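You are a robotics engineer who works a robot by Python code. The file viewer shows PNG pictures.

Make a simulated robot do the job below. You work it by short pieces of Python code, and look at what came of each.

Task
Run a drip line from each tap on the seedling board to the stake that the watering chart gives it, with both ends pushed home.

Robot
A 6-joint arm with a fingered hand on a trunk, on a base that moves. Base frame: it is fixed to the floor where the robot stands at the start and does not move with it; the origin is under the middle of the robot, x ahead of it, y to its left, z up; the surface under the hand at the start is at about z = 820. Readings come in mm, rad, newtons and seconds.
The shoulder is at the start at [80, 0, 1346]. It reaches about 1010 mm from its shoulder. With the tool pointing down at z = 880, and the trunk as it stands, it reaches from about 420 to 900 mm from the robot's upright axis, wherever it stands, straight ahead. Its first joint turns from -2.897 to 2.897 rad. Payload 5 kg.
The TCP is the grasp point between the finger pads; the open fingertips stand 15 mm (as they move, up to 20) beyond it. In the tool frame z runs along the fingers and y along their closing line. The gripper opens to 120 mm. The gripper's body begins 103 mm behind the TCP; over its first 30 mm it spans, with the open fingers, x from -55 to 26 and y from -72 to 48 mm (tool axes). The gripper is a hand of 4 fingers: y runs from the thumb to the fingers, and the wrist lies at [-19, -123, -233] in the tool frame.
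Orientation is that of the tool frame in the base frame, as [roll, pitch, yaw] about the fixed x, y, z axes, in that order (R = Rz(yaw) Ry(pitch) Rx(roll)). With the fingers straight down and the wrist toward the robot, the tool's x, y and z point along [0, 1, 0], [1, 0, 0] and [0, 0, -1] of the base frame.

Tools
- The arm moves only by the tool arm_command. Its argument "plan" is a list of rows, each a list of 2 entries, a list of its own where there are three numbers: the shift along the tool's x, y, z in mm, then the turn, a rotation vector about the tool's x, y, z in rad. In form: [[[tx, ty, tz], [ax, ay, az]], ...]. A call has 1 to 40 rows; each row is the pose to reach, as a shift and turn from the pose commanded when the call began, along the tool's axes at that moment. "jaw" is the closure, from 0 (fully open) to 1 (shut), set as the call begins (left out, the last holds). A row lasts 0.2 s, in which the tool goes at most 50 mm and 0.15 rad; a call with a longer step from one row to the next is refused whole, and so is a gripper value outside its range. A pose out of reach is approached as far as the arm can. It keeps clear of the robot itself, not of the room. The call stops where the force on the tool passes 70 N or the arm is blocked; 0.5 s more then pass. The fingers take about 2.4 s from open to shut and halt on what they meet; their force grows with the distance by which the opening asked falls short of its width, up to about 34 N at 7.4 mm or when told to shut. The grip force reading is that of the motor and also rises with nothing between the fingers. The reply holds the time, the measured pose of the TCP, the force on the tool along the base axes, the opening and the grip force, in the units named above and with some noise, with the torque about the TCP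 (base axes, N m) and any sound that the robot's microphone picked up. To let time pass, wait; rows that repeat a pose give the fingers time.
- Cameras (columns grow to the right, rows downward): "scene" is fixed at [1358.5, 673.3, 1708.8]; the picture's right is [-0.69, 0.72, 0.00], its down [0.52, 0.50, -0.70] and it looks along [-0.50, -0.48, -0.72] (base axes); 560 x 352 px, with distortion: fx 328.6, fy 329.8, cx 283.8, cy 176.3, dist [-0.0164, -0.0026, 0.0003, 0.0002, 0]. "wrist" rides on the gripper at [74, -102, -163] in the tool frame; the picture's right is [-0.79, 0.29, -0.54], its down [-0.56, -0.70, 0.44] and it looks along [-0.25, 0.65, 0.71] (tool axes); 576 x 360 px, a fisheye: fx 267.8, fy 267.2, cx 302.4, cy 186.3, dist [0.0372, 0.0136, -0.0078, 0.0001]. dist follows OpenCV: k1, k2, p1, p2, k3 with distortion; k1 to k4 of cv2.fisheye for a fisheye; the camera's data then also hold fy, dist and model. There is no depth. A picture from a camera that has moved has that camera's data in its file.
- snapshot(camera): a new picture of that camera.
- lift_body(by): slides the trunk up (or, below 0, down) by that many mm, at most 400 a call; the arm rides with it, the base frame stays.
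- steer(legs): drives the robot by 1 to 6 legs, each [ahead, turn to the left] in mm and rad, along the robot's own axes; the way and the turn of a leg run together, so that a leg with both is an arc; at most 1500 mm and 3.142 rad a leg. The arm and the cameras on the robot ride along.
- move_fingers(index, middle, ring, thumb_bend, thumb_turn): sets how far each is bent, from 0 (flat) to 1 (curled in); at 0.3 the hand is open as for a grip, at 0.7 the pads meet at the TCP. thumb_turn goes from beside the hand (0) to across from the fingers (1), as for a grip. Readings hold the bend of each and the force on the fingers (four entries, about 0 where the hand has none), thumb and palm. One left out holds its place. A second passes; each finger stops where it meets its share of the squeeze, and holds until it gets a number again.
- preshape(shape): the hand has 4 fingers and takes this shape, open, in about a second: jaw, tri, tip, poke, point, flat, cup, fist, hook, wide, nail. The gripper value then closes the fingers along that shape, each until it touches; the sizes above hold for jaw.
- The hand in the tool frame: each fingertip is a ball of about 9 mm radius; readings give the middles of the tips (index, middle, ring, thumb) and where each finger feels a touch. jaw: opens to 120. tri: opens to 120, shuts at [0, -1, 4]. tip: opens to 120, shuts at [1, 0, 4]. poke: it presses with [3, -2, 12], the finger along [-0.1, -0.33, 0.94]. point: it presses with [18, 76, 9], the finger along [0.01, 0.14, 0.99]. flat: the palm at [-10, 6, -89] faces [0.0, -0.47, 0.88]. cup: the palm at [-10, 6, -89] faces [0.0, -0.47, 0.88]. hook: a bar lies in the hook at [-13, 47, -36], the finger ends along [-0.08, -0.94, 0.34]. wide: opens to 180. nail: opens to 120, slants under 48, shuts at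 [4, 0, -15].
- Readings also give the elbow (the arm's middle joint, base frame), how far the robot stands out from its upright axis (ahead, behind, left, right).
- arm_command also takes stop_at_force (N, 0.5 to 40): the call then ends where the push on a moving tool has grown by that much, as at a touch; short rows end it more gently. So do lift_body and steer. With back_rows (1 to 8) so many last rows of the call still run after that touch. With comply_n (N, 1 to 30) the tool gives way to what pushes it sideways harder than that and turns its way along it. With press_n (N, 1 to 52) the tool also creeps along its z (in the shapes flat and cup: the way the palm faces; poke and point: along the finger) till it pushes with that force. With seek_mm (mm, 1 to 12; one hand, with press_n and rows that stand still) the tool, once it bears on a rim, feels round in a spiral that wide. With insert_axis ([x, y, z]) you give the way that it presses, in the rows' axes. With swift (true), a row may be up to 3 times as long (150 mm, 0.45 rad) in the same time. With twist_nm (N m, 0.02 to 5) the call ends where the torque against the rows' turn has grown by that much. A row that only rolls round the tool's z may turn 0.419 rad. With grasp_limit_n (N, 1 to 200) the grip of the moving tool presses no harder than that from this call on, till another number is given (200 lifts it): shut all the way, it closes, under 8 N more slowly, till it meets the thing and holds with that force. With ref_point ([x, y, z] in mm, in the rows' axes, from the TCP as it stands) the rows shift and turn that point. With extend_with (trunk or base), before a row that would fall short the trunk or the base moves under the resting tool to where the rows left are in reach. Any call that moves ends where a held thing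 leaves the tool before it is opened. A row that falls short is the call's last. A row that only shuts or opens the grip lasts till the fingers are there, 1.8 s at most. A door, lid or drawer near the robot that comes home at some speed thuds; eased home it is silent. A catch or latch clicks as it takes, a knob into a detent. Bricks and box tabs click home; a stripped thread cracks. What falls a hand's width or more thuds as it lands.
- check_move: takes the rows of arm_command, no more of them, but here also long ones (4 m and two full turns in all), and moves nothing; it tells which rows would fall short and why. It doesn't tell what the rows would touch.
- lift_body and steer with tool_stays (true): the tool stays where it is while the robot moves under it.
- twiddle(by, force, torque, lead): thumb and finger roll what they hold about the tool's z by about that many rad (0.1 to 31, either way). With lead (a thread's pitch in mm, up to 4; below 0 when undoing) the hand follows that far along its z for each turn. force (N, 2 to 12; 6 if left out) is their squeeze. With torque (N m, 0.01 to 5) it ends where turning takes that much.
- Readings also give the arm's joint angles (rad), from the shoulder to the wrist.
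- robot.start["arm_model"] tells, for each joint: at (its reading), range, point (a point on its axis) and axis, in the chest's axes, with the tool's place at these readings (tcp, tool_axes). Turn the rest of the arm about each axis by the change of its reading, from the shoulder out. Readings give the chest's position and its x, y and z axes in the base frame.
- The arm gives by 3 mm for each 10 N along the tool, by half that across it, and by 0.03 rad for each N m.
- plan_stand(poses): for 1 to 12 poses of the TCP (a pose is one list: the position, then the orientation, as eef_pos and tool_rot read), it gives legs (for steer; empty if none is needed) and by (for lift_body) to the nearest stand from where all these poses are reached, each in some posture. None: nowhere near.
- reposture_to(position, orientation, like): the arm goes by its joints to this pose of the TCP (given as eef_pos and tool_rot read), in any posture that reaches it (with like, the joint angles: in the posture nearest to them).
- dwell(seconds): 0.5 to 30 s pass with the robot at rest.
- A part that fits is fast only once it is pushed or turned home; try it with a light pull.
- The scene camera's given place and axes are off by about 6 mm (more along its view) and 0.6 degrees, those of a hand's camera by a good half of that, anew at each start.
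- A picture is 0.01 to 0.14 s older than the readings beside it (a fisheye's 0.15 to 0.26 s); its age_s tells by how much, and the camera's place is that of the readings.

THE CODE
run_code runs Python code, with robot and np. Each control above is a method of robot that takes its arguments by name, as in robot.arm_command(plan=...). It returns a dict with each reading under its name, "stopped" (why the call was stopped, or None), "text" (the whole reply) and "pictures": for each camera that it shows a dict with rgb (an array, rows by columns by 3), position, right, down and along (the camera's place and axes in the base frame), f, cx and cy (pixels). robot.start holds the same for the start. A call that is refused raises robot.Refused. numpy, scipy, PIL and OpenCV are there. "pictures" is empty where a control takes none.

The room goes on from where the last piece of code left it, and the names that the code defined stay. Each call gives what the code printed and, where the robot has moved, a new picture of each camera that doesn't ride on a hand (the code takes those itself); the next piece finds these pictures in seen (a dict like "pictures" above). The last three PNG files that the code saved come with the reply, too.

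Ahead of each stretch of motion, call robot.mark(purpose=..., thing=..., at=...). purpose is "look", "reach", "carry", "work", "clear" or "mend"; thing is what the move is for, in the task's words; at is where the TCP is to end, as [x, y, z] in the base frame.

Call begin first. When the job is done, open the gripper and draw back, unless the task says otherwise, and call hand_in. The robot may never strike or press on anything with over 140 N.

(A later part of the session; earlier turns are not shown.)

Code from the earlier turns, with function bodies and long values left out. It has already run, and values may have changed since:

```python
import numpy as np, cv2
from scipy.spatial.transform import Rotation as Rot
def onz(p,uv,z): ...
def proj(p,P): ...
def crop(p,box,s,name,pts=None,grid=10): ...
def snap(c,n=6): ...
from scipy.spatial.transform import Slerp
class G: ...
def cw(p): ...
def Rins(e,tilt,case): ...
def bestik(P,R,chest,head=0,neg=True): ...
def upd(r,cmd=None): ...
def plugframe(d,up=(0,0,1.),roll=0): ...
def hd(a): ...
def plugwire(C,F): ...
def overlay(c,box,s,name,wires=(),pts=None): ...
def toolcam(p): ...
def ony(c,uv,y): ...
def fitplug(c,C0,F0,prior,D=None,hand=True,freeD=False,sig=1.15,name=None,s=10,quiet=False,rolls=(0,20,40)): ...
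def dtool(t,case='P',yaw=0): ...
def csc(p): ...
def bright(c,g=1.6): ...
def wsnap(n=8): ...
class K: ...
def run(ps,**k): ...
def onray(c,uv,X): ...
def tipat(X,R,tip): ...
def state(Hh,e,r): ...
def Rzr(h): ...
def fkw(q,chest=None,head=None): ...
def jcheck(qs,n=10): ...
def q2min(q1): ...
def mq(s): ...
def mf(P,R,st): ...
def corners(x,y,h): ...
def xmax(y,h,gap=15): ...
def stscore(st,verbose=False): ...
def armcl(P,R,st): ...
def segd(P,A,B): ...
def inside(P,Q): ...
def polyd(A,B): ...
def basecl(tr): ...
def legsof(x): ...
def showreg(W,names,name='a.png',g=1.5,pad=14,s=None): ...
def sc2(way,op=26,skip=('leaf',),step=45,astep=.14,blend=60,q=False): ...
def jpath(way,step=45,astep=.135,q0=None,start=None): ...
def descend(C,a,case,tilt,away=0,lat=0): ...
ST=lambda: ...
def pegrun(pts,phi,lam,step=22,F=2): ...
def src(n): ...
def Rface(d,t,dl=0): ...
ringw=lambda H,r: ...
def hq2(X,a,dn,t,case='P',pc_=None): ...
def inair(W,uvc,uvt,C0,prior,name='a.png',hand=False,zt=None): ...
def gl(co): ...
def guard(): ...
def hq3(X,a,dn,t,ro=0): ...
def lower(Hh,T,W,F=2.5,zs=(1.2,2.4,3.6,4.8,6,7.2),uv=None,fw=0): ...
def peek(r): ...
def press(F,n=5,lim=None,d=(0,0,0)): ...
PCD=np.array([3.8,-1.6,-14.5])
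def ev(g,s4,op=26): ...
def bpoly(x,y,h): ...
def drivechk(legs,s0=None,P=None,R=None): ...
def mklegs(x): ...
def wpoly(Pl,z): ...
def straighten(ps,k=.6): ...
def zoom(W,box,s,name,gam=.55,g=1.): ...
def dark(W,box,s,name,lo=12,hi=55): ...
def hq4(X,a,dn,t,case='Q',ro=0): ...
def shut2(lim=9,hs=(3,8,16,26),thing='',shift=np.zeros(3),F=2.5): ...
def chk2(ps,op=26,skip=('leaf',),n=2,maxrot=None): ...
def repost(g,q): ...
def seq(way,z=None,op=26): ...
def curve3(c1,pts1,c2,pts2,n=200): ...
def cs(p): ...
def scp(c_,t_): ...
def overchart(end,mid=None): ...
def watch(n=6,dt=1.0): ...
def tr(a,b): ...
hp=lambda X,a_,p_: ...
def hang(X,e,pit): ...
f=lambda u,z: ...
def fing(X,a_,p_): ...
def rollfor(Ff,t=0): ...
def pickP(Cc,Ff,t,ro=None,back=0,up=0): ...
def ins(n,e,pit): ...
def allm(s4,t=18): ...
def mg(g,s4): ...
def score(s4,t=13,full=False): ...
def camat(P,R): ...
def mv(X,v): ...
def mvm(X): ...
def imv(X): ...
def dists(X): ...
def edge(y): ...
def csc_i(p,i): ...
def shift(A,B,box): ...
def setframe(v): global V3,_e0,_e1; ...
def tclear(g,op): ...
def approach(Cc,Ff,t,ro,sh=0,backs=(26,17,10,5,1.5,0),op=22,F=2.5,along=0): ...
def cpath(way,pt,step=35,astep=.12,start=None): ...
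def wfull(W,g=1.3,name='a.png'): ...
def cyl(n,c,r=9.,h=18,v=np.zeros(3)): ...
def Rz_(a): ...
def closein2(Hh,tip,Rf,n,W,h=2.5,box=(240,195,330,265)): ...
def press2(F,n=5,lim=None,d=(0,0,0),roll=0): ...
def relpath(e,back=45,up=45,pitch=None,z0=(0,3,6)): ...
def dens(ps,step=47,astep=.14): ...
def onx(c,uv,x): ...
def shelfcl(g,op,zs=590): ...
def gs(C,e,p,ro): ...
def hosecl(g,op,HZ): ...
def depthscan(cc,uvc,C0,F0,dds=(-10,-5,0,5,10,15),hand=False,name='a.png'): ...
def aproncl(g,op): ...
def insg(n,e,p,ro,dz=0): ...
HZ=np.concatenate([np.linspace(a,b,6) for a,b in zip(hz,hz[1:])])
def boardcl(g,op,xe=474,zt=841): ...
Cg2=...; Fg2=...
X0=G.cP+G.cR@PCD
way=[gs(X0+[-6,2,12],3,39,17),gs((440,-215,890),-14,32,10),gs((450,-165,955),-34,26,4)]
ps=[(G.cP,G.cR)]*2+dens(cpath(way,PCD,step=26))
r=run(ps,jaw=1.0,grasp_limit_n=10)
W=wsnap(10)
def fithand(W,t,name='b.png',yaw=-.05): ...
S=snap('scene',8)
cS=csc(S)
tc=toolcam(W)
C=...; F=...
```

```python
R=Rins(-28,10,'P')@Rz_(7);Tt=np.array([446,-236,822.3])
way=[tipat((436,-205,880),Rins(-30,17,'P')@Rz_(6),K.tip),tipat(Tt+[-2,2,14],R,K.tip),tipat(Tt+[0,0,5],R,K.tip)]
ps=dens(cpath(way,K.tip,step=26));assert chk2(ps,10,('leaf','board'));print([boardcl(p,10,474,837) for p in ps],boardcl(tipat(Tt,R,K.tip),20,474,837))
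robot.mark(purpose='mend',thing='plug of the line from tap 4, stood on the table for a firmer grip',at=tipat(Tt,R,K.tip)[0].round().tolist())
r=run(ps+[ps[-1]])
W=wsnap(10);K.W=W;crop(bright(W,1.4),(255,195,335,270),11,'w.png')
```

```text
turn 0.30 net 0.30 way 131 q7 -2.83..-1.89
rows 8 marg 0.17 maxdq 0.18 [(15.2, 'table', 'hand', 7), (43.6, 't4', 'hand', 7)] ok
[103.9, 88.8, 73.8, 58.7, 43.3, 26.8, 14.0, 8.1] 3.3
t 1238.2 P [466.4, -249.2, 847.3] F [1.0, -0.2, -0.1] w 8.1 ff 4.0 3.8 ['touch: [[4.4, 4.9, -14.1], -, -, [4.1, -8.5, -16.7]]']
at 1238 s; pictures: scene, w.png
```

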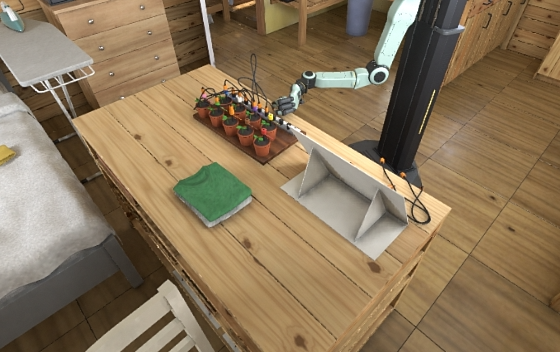

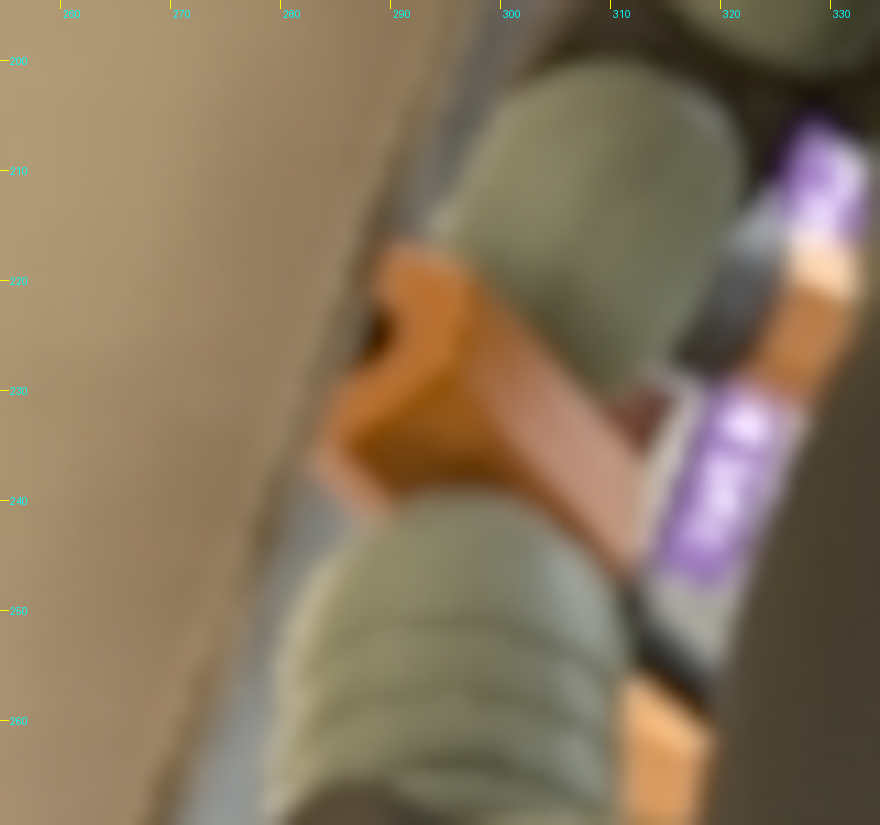

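```python
P=G.cP.copy();R=G.cR.copy();T=W['P']+W['R']@K.tip;dz=T[2]-822.3;print(T,dz)
r=run([(P-[0,0,dz*.6],R),(P-[0,0,dz],R)],stop_at_force=1.5)
C0=G.cP+G.cR@K.Ch;print(C0)
P=G.cP.copy();R=G.cR.copy()
g=gs(C0+[-2.5,1.5,2.5],-24,40,10)
ps=[(P,R),(P,R)]+dens(cpath([g],PCD,step=20,astep=.14))+[g]
print([(boardcl(p,23,474,837),float(tclear(p,23)[0])) for p in ps]);assert chk2(ps,23,('leaf','board'))
r=run(ps,jaw=1-23/120)
W=wsnap(10);K.W=W;c2=cw(W);print(r.get('touch'))
overlay(toolcam(bright(W,1.3)),(250,185,350,285),9,'w.png',[plugwire(np.array([3.8,-1.8,-16]),plugframe(dtool(8),up=(0,1.,0)))]);S=snap('scene',8);cS=csc(S);crop(S,(225,50,315,130),12,'s.png')
```

```text
[ 446.91 -236.25  826.56] 4.256826635898619
t 1238.9 P [465.8, -248.7, 842.8] F [-0.1, -0.3, 0.1] w 8.1 ff 3.9 3.8 ['touch: [[3.7, 5.0, -13.3], -, -, [3.2, -9.4, -15.7]]'] 
[ 455.56 -243.63  839.49]
[(3.5, 8.7), (3.5, 8.7), (3.7, 9.1), (4.0, 9.8), (4.1, 10.5), (3.9, 10.5), (3.8, 10.4), (3.7, 10.4), (3.7, 10.4)]
turn 0.53 net 0.53 way 7 q7 -2.85..-2.06
rows 9 marg 0.15 maxdq 0.21 [(10.4, 'table', 'hand', 0), (33.2, 't4', 'hand', 7)] ok
t 1241.9 P [465.1, -247.9, 834.1] F [0.7, -0.3, 0.7] w 23.4 ff 0.1 0.0 [] 
None
at 1242 s; pictures: scene, w.png, s.png
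```

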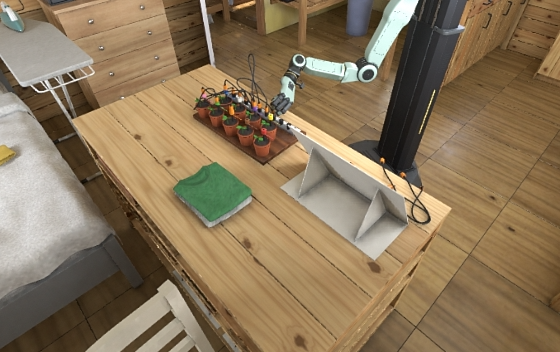

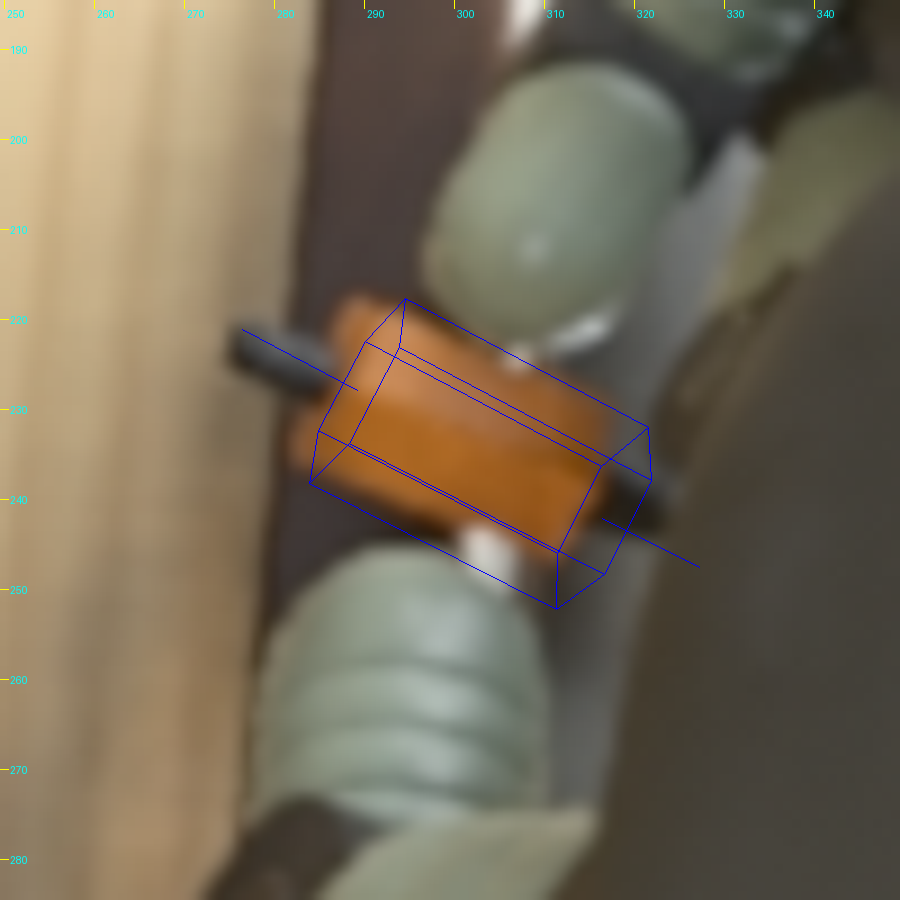

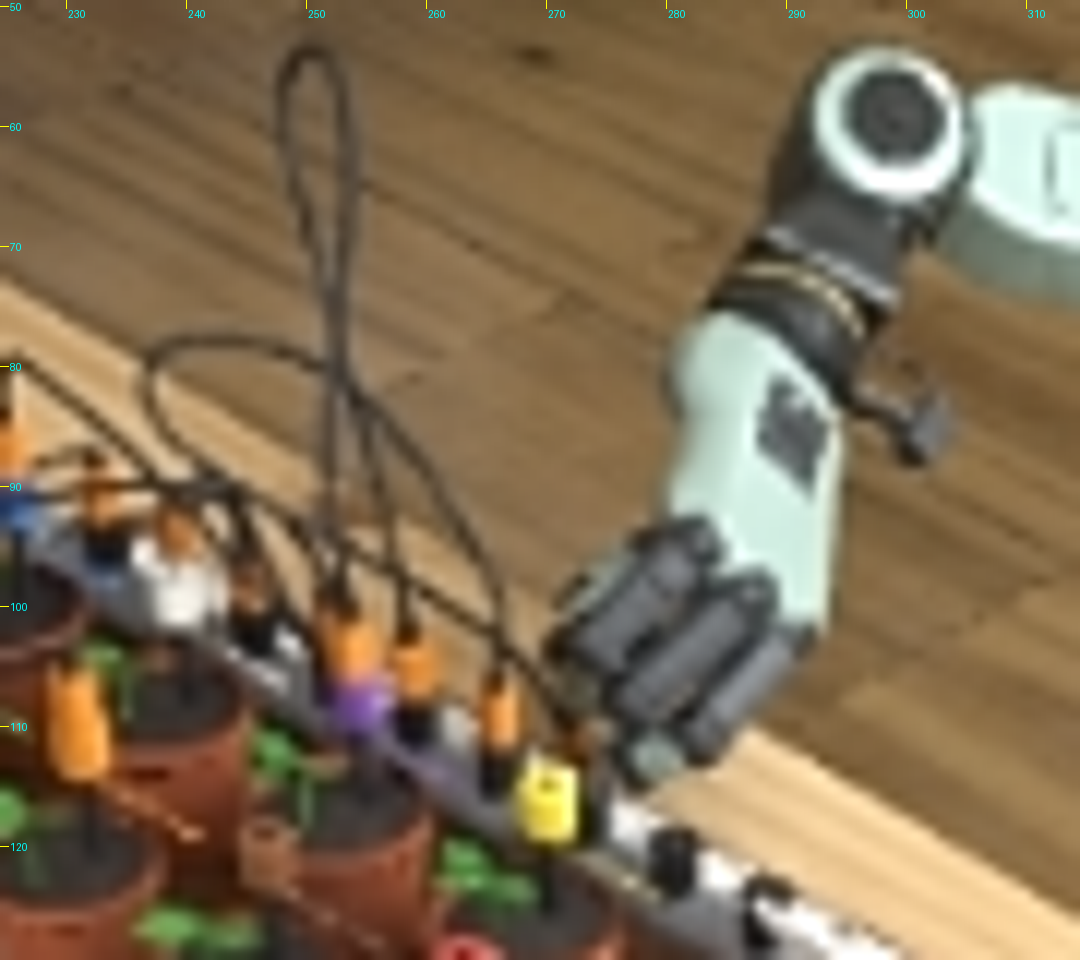

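```python
Tw=np.array([446.3,-235.9,822.2]);Tt_=W['R'].T@(Tw-W['P']);tc=toolcam(W);print(Tt_.round(1),proj(tc,Tt_),c2['position'])
Tr=onray(tc,(275.3,221.8),Tt_);print('tip on ray',Tr.round(1),'on table',[(W['R'].T@(onz(c2,(275.3,221.8),z)-W['P'])).round(1) for z in(821.5,822.5)])
for y in(-4,-2,0,2): 
    C=ony(tc,(300.3,232.2),y);print(C.round(1),((Tr-C)/np.linalg.norm(Tr-C)).round(2),np.linalg.norm(Tr-C).round(1))
C,F,k=fitplug(tc,ony(tc,(300.3,232.2),-1),plugframe(dtool(10),up=(0,1.,0)),lambda C,F:(C+20.5*F[:,0]-Tr)/1.,name='a.png',quiet=True,sig=1.25,rolls=(0,20,40),s=9,hand=True);print(k,C.round(1),F.round(2))
print(G.r['fingertips'])
```

```text
[23.8 -2.5 -8.9] [274.31 224.51] [ 267.29 -251.41  872.84]
tip on ray [24.3 -0.8 -9.9] on table [array([23.2,  1.7, -6.2]), array([24. , -0.3, -9.2])]
[  8.4  -4.  -20.6] [0.82 0.17 0.55] 19.3
[  7.2  -2.  -17.6] [0.91 0.07 0.41] 18.8
[  5.9   0.  -14.6] [ 0.97 -0.04  0.25] 19.0
[  4.6   2.  -11.6] [ 0.99 -0.14  0.08] 19.9
0.17658030263911392 [ 4.8  2.5 -9.3] [[ 0.99  0.14  0.06]
 [-0.13  0.63  0.77]
 [ 0.07 -0.77  0.64]]
[[4.5, 21.2, -14.5], [-11.5, -4.9, -55.8], [-32.7, -8.1, -65.8], [2.9, -22.1, -16.7]]
at 1242 s; pictures: a.png
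```

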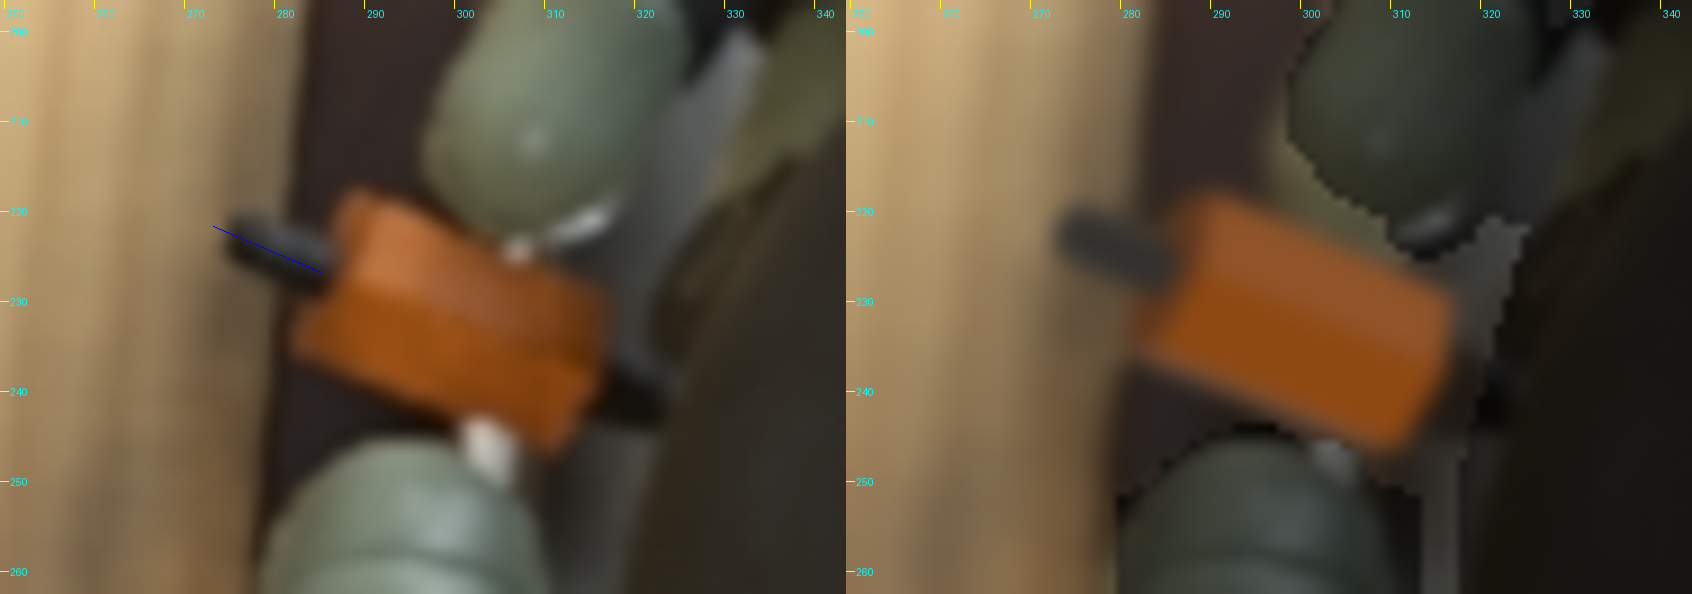

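```python
Cw=G.cP+G.cR@np.array([5.1,1.2,-12.8]);R=Rins(-24,44,'P')@Rz_(8);P=Cw-R@np.array([4.0,-1.6,-16.0])
print(boardcl((P,R),20,474,837),hosecl((P,R),20,HZ+[-3,3,0]))
r=run([((P+G.cP)/2,Slerp([0,1],Rot.from_matrix([G.cR,R]))(.5).as_matrix()),(P,R),(P,R)],jaw=1-19.5/120,stop_at_force=2.5)
W=wsnap(10);K.W=W;print(r.get('touch'))
def pinchview(W,t=12,name='w.png',g=1.3): overlay(toolcam(bright(W,g)),(260,195,340,270),11,name,[plugwire(np.array([3.8,-1.8,-16]),plugframe(dtool(t),up=(0,1.,0)))])
pinchview(W)
```

```text
-0.0 13.9
t 1243.0 P [469.2, -245.4, 831.9] F [-2.0, -0.6, 1.1] w 18.8 ff 2.1 0.1 ['touch: [[2.2, 39.1, -20.7], -, -, -]'] 
[[2.2, 39.1, -20.7], None, None, None]
at 1243 s; pictures: scene, w.png
```

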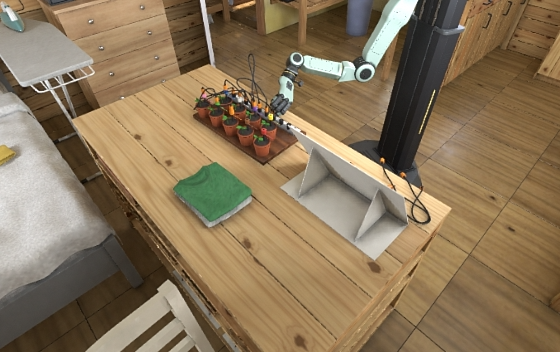

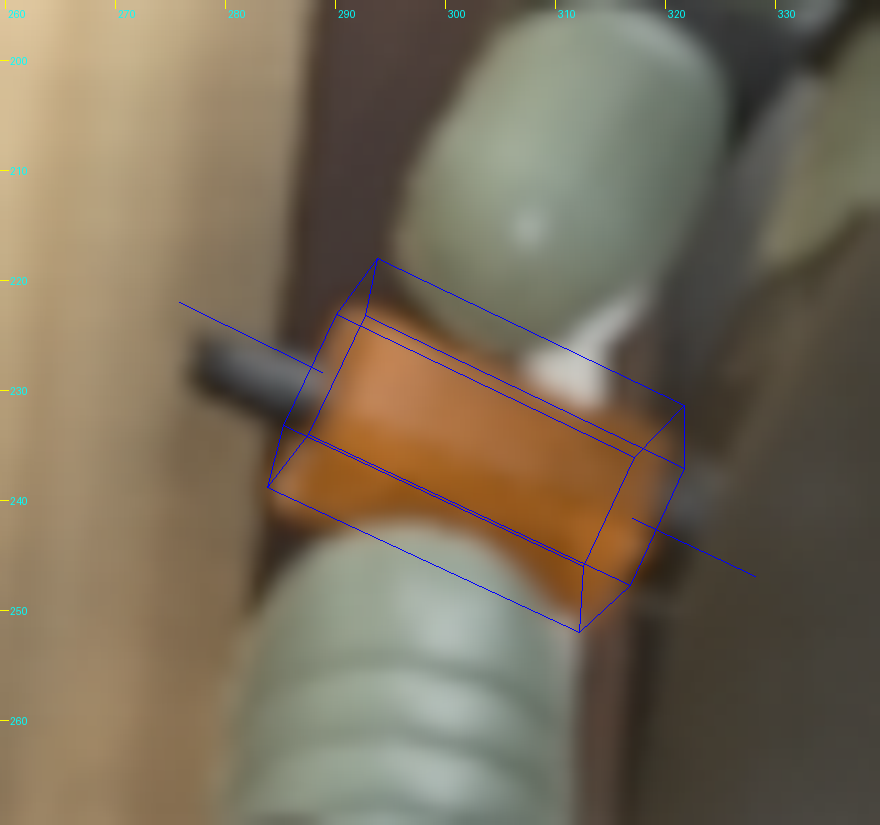

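```python
r=run([(G.cP-0.6*G.cR[:,1],G.cR)]*3,jaw=1.0,grasp_limit_n=3);print(r['fingertips'])
W=wsnap(10);K.W=W;pinchview(W)
```

```text
t 1244.6 P [465.9, -244.1, 832.2] F [-1.2, 1.2, 2.7] w 5.8 ff 6.6 3.7 ['mean force: [-1.08, 1.17, 2.78]', 'touch: [[2.5, 33.9, -15.8], -, -, [-0.5, -8.4, -7.1]]'] 
[[4.3, 13.1, -14.1], [-12.3, -4.5, -62.1], [-33.1, -7.8, -70.9], [2.9, -15.6, -16.3]]
at 1245 s; pictures: scene, w.png
```

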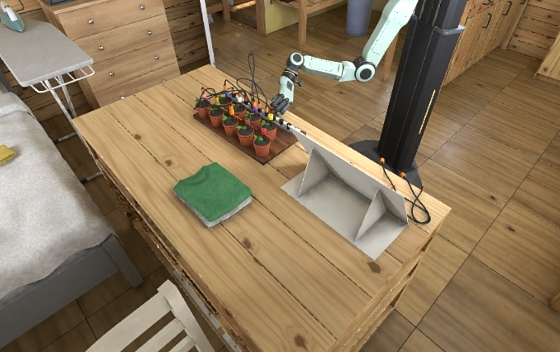

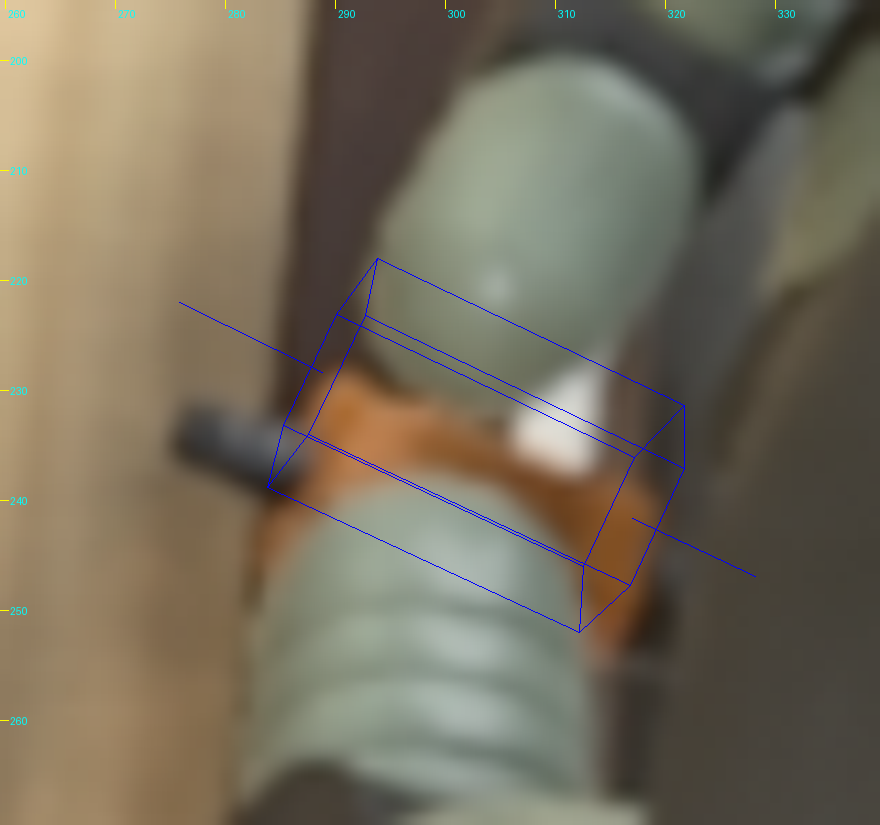

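```python
for t in G.r['touch']:
    if t is not None: print((W['P']+W['R']@np.array(t)).round(1))
for t in G.r['fingertips']: print((W['P']+W['R']@np.array(t)).round(1))
tc=toolcam(W)
for y in(-4,-2,0,2):
    C=ony(tc,(301,243),y);T=ony(tc,(275.5,233.8),y);print(y,C.round(1),(W['P']+W['R']@C).round(1),'tip',(W['P']+W['R']@T).round(1))
wfull(W,1.2)
```

```text
[ 472.4 -209.9  844.4]
[ 459.  -250.3  836.5]
[ 462.2 -227.7  840. ]
[ 431.4 -235.3  883.3]
[ 435.8 -243.9  904. ]
[ 447.4 -252.4  839.7]
-4 [ 0.3 -4.  -9.3] [ 459.3 -245.5  837.8] tip [ 454.2 -240.6  819.8]
-2 [-1.2 -2.  -6. ] [ 463.2 -245.3  836.8] tip [ 458.  -240.3  818.4]
0 [-2.6  0.  -2.8] [ 467.1 -245.2  835.8] tip [ 461.8 -240.   817. ]
2 [-4.1  2.   0.4] [ 471.1 -245.   834.8] tip [ 465.6 -239.7  815.7]
at 1245 s; pictures: a.png
```

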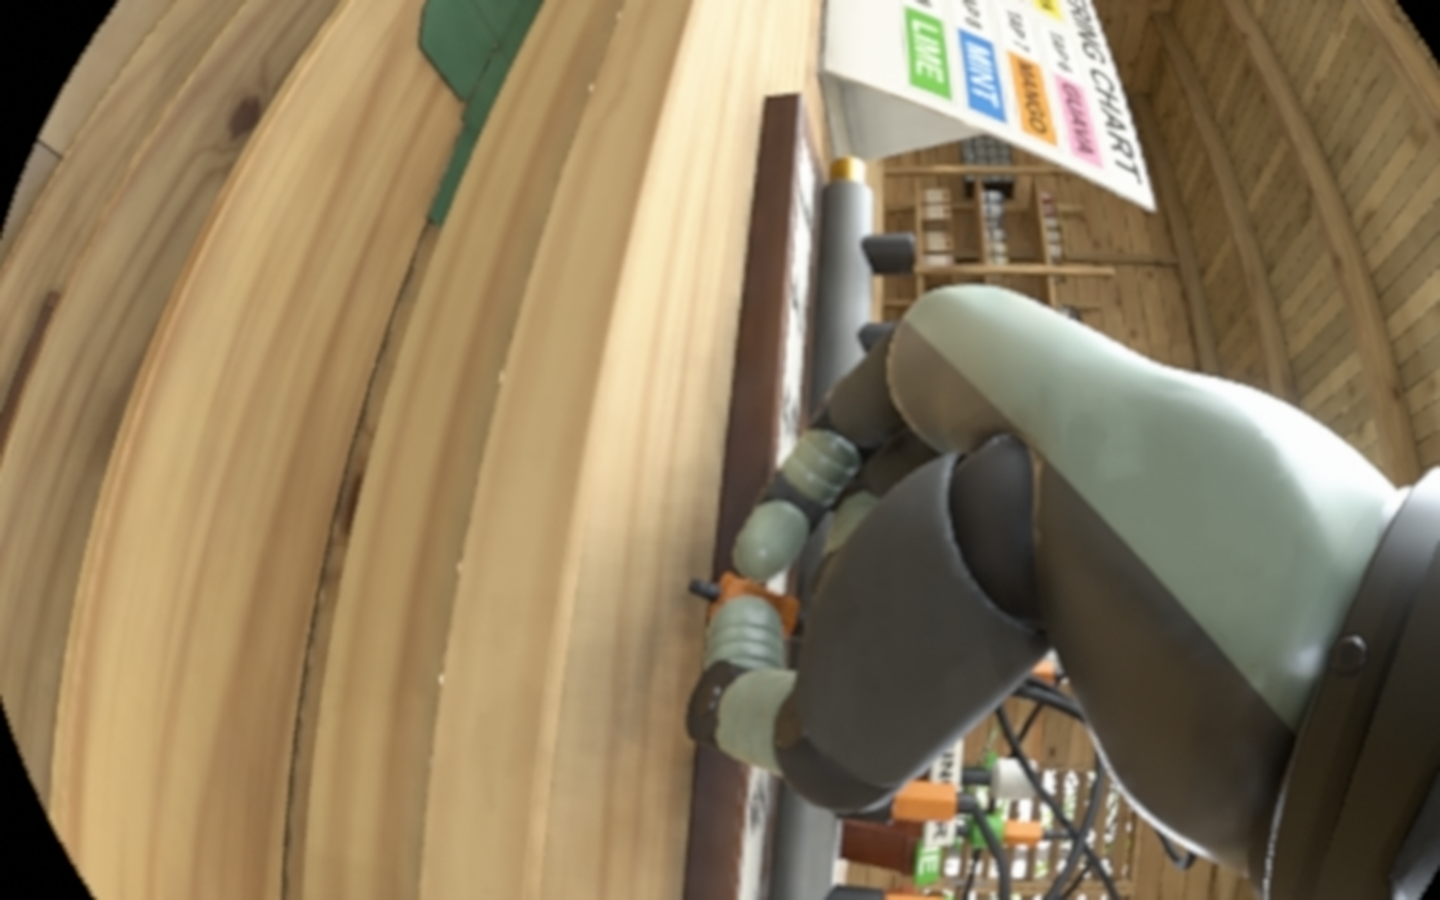

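```python
Cw=np.array([464.5,-245.5,838.]);g=gs(Cw+[2,-2,5],-15,42,18);R=g[1];hv=(g[0]-15*R[:,2]+[0,0,1],R)
ps=[(G.cP+[-1,0,1],G.cR)]+dens(cpath([hv],PCD,step=12,astep=.12))[1:]+[hv]
print([boardcl(p,24,472,838.5) for p in ps],boardcl(g,22,472,838.5));assert chk2(ps,24,('leaf','board'))
r=run(ps,jaw=1-24/120,grasp_limit_n=10)
W=wsnap(12);K.W=W;c3=cw(W);overlay(cw(bright(W,1.3)),(245,195,345,285),10,'w.png',[plugwire(Cg2,Fg2)])
S=snap('scene',16);cS=csc(S);overlay(cS,(260,100,285,122),40,'s.png',[plugwire(Cg2,Fg2)])
```

```text
[-1.6, 5.8, 10.5, 12.6, 12.6] 0.5
turn 0.14 net 0.14 way 16 q7 -2.05..-2.01
rows 5 marg 0.54 maxdq 0.10 [(19.2, 'table', 'hand', 0), (28.4, 't4', 'hand', 0)] ok
t 1246.1 P [468.1, -247.8, 847.7] F [0.3, -0.8, -0.6] w 24.3 ff 0.1 0.0 []
at 1246 s; pictures: scene, w.png, s.png
```

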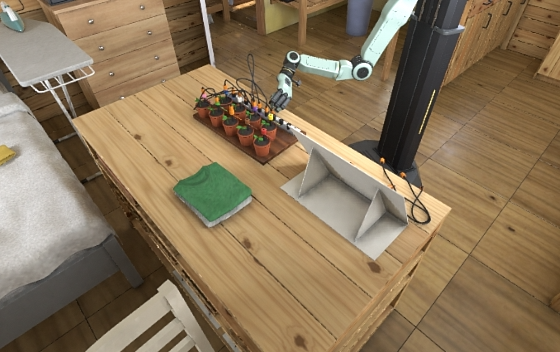

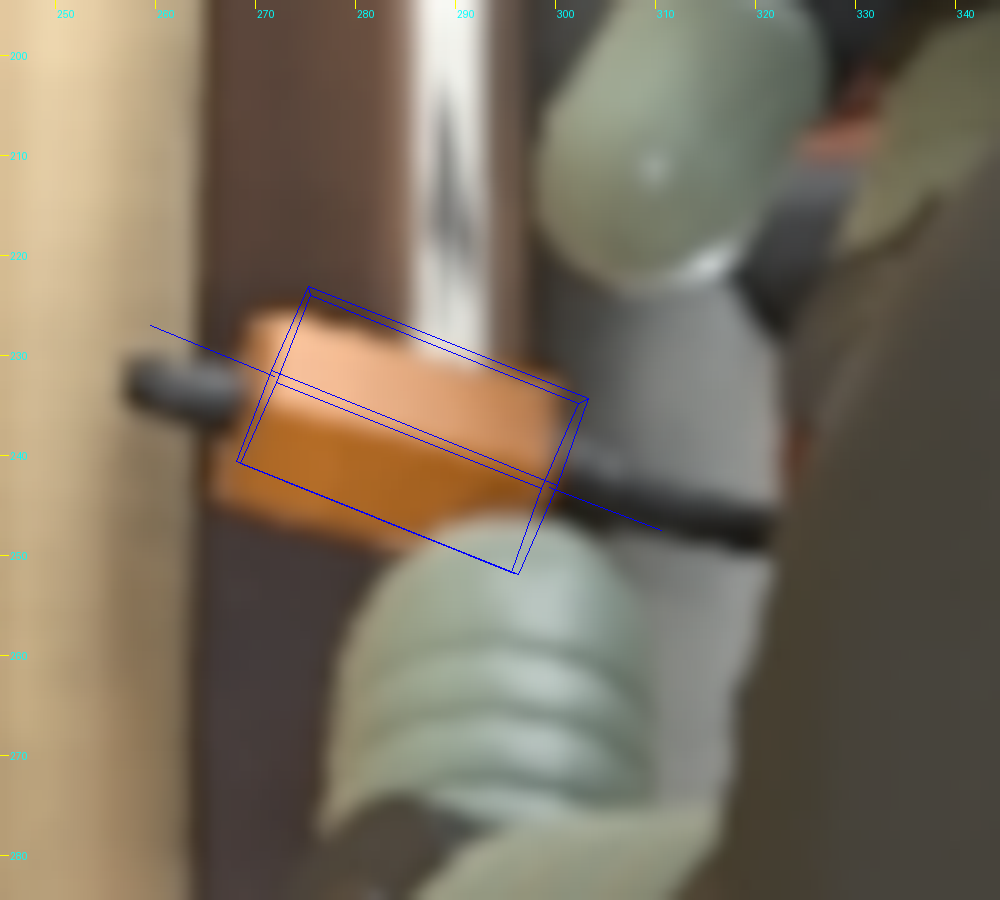

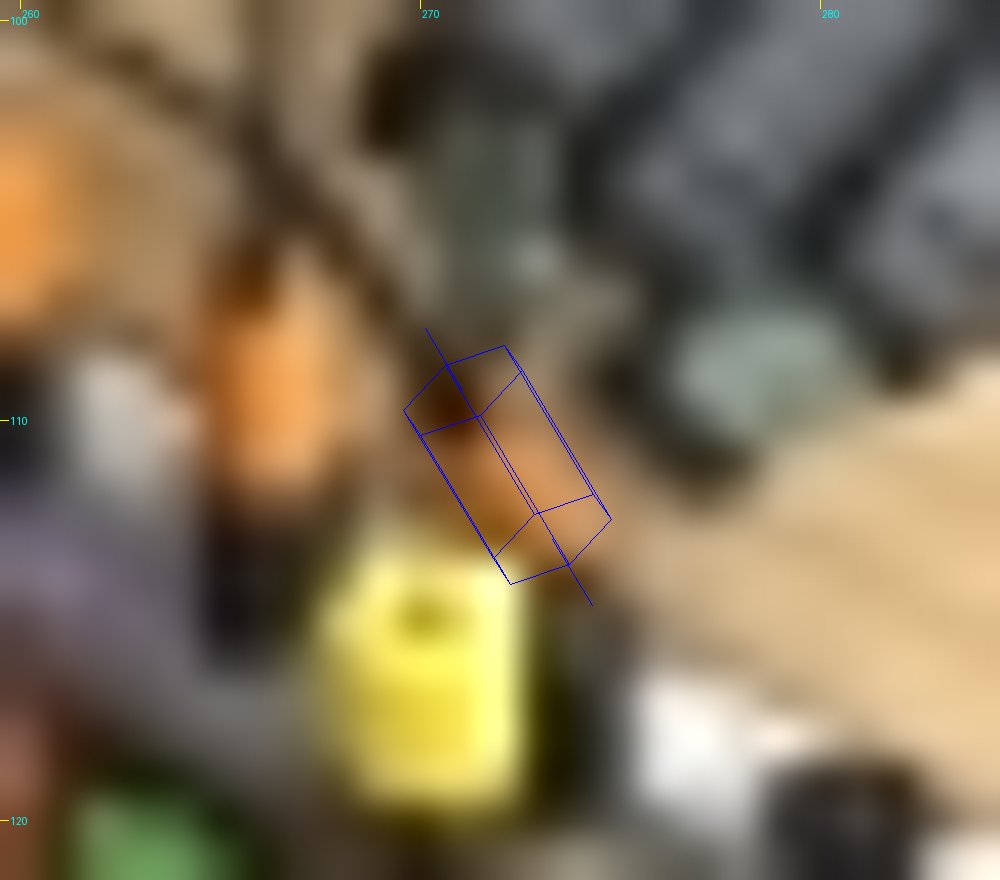

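```python
print([onx(c3,uv,473.5).round(1) for uv in((264.5,210),(285,210),(263.5,270))])
def edged(C,F,xe=473.5,ze=837.3):
    n=np.cross(F[:,0],[0.011,1,0]);n/=np.linalg.norm(n);return abs((np.array([xe,-245,ze])-C)@n)
for w in(.3,30):
    C,F,k=fitplug(c3,Cg2+[1,-1,-1],plugframe(np.array([-.45,.25,-.85]),up=(1.,0,0)),lambda C,F:np.array([((C+20.5*F[:,0])[2]-821.3)/.7,(edged(C,F)-7.6)/w]),name='a.png' if w<1 else None,quiet=True,sig=1.25,rolls=(0,20,40),s=9,hand=True)
    print(round(k,3),C.round(1),F[:,0].round(2),edged(C,F).round(1),(C+20.5*F[:,0]).round(1))
    if w<1: Cg3,Fg3=C,F
d=Fg3[:,0]
for al in(4,6):
 for e in(-25,-12,0):
  o_=[]
  for ro in(10,16):
    for p in(44,):
        R=Rins(e,p,'P')@Rz_(ro);g=(Cg3-al*d-R@np.array([3.8,-1.6,-16.]),R);dt=R.T@d;y=R[:,1]-d*(R[:,1]@d);ph=np.degrees(np.arctan2(y@Fg3[:,2],y@Fg3[:,1]))
        o_.append((boardcl(g,22,473,838),hosecl(g,22,HZ+[2,3,0]),'t%d y%d h%d'%(np.degrees(np.arctan2(dt[2],dt[0])),np.degrees(np.arcsin(dt[1])),ph%60-30)))
  print(al,e,o_)
```

```text
[array([ 473.5, -220.4,  818.9]), array([ 473.5, -221.2,  836. ]), array([ 473.5, -268.6,  818.7])]
0.17 [ 464.4 -245.3  836.4] [-0.45  0.19 -0.87] 7.7 [ 455.2 -241.3  818.6]
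0.169 [ 462.8 -245.5  836.8] [-0.44  0.2  -0.88] 9.3 [ 453.8 -241.5  818.8]
4 -25 [(-5.3, 5.5, 't14 y-10 h26'), (-3.8, 4.6, 't15 y-16 h28')]
4 -12 [(-5.3, 5.6, 't15 y-4 h15'), (-3.8, 4.3, 't15 y-9 h16')]
4 0 [(-4.5, 5.6, 't16 y1 h4'), (-3.7, 4.4, 't16 y-4 h6')]
6 -25 [(-3.6, 5.8, 't14 y-10 h26'), (-2.1, 4.6, 't15 y-16 h28')]
6 -12 [(-3.6, 5.8, 't15 y-4 h15'), (-2.1, 4.3, 't15 y-9 h16')]
6 0 [(-3.3, 5.8, 't16 y1 h4'), (-2.1, 4.4, 't16 y-4 h6')]
at 1246 s; pictures: a.png
```

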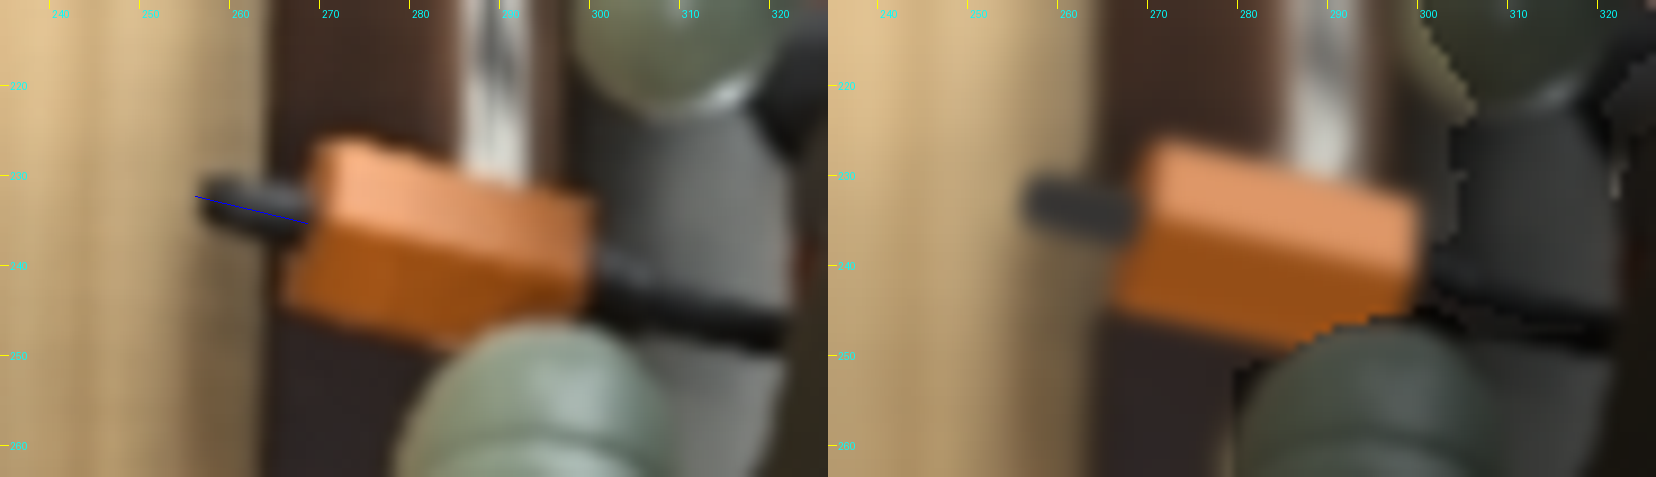

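```python
R=Rins(9,44,'P')@Rz_(10);off=G.cP-W['P'];print(off.round(1))
Ct_=Cg3+0.8*d
P1=Ct_-R@np.array([3.8,-0.8,-16.5])+off*np.array([.7,.7,1.0])
print('index,thumb x',[(P1-off+R@np.array(f)).round(1) for f in(G.r['fingertips'][0],G.r['fingertips'][3])],(R.T@d).round(2))
X0=G.cP+G.cR@PCD;X1=P1+R@PCD;sl=Slerp([0,1],Rot.from_matrix([G.cR,R]));back=np.array([-.9,0,.43])
ps=[(X0+(X1+17*back-X0)*u-sl(u).as_matrix()@PCD,sl(u).as_matrix()) for u in(.25,.5,.75,1)]+[(P1+b*back,R) for b in(11,6,3,1,0,0)]
ps=dens(ps);assert chk2(ps,22,('leaf','board'));print([hosecl(p,22,HZ+[2,3,0]) for p in ps])
r=run(ps,stop_at_force=2.5)
W=wsnap(12);K.W=W;print('plug in tool',(W['R'].T@(Cg3-W['P'])).round(1),r.get('touch'));pinchview(W,17)
```

```text
[1.1 0.2 1.5]
index,thumb x [array([ 464.5, -223.3,  836.5]), array([ 465.5, -266.8,  833.3])] [0.95 0.1  0.31]
turn 0.53 net 0.53 way 30 q7 -2.49..-2.15
rows 10 marg 0.28 maxdq 0.12 [(13.6, 'table', 'hand', 8), (34.7, 't4', 'hand', 8)] ok
[15.1, 15.6, 16.3, 17.0, 14.6, 10.1, 7.5, 5.9, 5.1, 5.1]
t 1248.3 P [473.9, -243.0, 830.5] F [-0.5, 0.1, -0.3] w 24.6 ff 0.1 0.1 [] stopped in row 9: the force on the tool changed by as much as was aske
plug in tool [  1.6   0.  -12. ] None
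at 1248 s; pictures: scene, w.png
```

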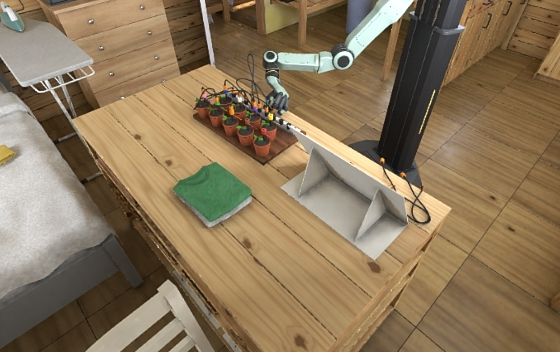

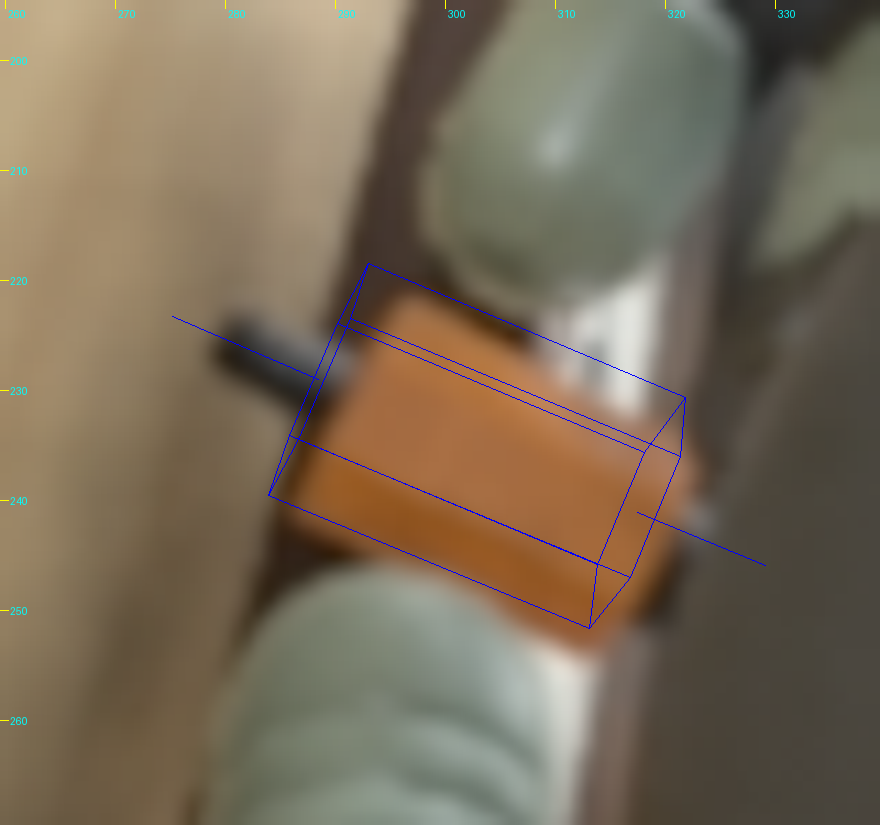

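```python
R=G.cR.copy();ax=(R.T@np.array([1.,0,0])).tolist()
r=run([(G.cP+[0.5,0,1.0],R)]*5,press_n=2.5,insert_axis=ax)
W=wsnap(12);K.W=W;print('plug in tool',(W['R'].T@(Cg3-W['P'])).round(1),r.get('touch'),r['fingertips']);pinchview(W,17)
```

```text
t 1249.5 P [476.6, -243.2, 830.1] F [-3.4, 0.0, -0.4] w 25.1 ff 0.1 3.0 ['mean force: [-2.36, -0.03, -0.74]', 'touch: [-, -, -, [-2.6, -23.6, -6.5]]'] 
plug in tool [  4.3  -2.5 -11.7] [None, None, None, [-2.6, -23.6, -6.5]] [[4.1, 21.0, -14.0], [-11.9, -4.3, -55.0], [-32.5, -7.7, -64.9], [3.5, -21.9, -17.1]]
at 1250 s; pictures: scene, w.png
```

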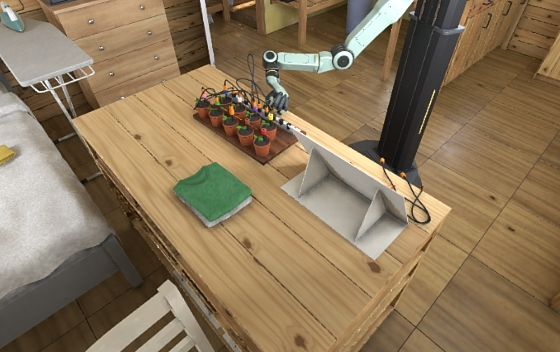

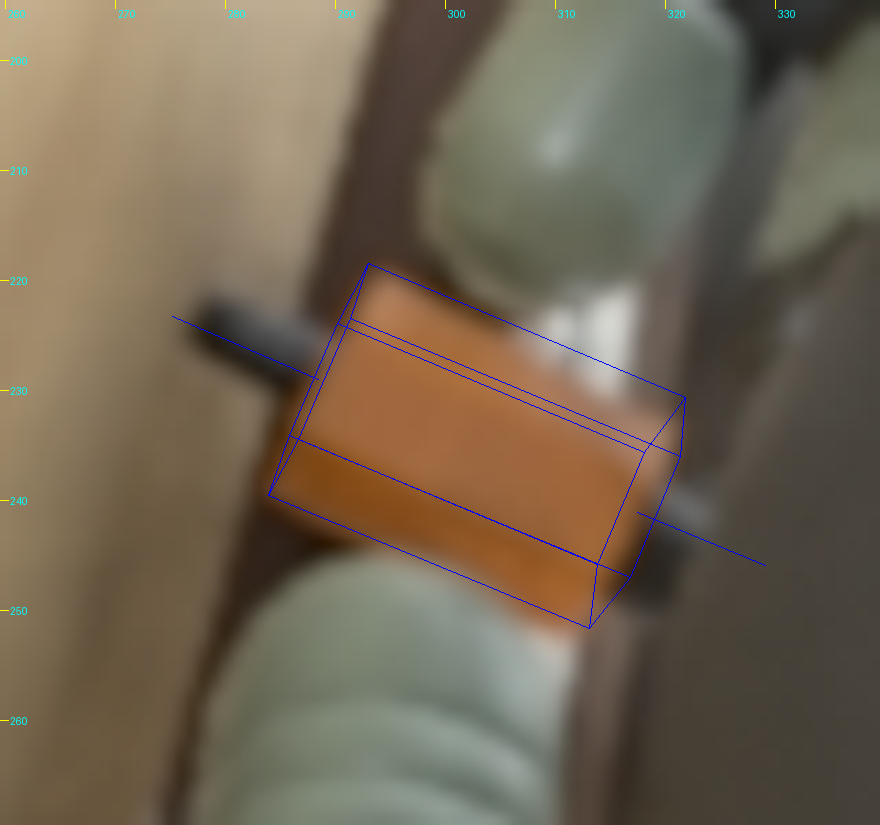

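```python
R0=G.cR.copy();pv=G.cP+R0@np.array([-2.6,-23.6,-6.5]);Rr=Rot.from_euler('z',-4.2,degrees=True).as_matrix();R=Rr@R0;P=pv+Rr@(G.cP-pv)+[0,0,-1.8]
ax=(R0.T@np.array([1.,0,0])).tolist()
r=run([(P,R)]*3,press_n=2.5,insert_axis=ax);print(r.get('touch'))
R=G.cR.copy();ax=(R.T@np.array([1.,0,0])).tolist()
r=run([(G.cP,R)]*6,press_n=2.5,insert_axis=ax,jaw=1.0,grasp_limit_n=9)
W=wsnap(12);K.W=W;print(r['fingertips'],r['gripper_force']);pinchview(W,17)
```

```text
t 1250.6 P [475.8, -243.7, 831.2] F [-3.2, 0.1, 1.6] w 24.5 ff 0.0 3.3 ['mean force: [-2.74, 0.16, 0.33]', 'touch: [-, -, -, [-4.0, -22.9, -7.7]]'] 
[None, None, None, [-4.0, -22.9, -7.7]]
t 1252.3 P [476.0, -242.7, 829.1] F [-0.8, -0.6, 0.7] w 10.8 ff 2.9 3.0 ['mean force: [-1.6, 0.16, 0.23]', 'touch: [[5.1, 5.8, -15.5], -, -, [1.0, -10.7, -13.0]]'] 
[[4.6, 12.4, -15.5], [-11.4, -3.6, -64.9], [-32.6, -6.7, -73.6], [2.9, -17.9, -17.8]] 3.6
at 1252 s; pictures: scene, w.png
```

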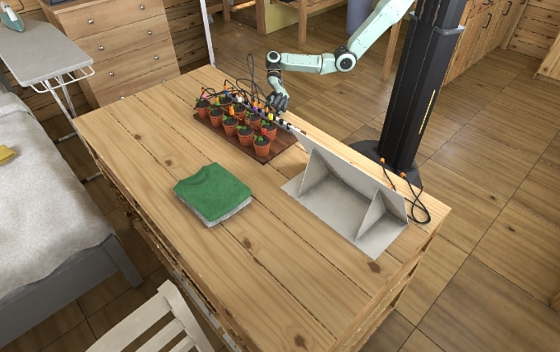

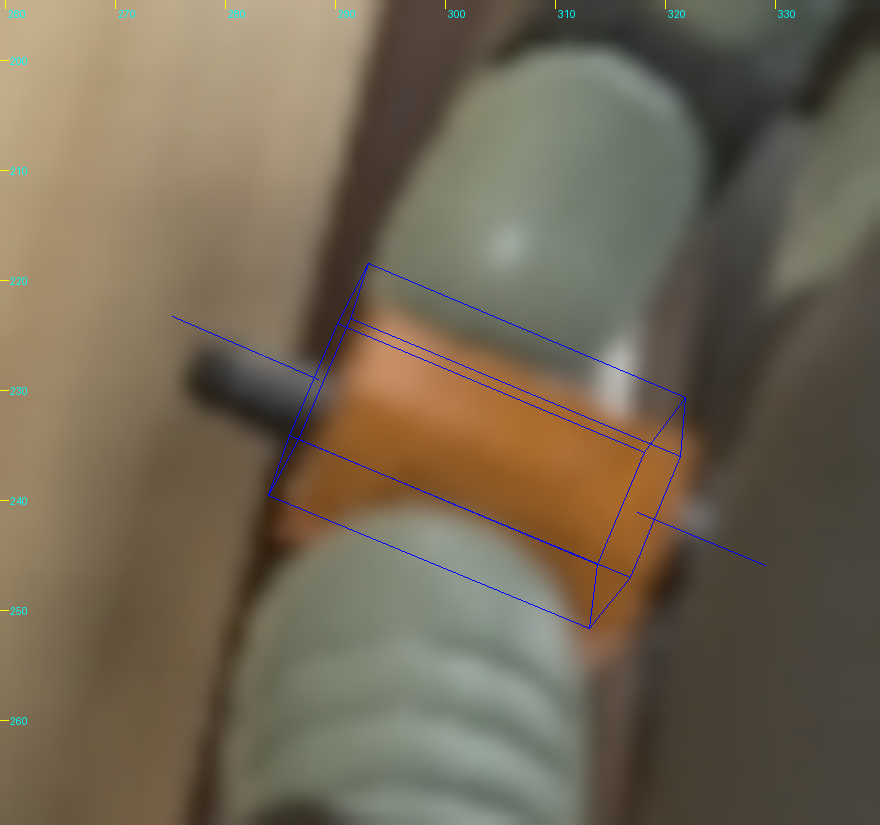

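```python
r=upd(robot.dwell(seconds=1.0));print(r['fingertips'],r['gripper_force'],r['finger forces'],r['touch'],r['grip_width'],r['ft_force'])
W=wsnap(12);K.W=W;pinchview(W,17)
```

```text
[[4.6, 12.4, -15.5], [-11.4, -3.6, -64.9], [-33.9, -8.3, -73.3], [2.9, -17.9, -17.8]] 4.4 [3.4, 0.1, 0.1, 0.0, 3.5, 0.0] [[4.5, 4.7, -16.1], None, None, [1.3, -11.1, -13.6]] 10.2 [-1.2, -0.1, 1.4]
at 1253 s; pictures: scene, w.png
```

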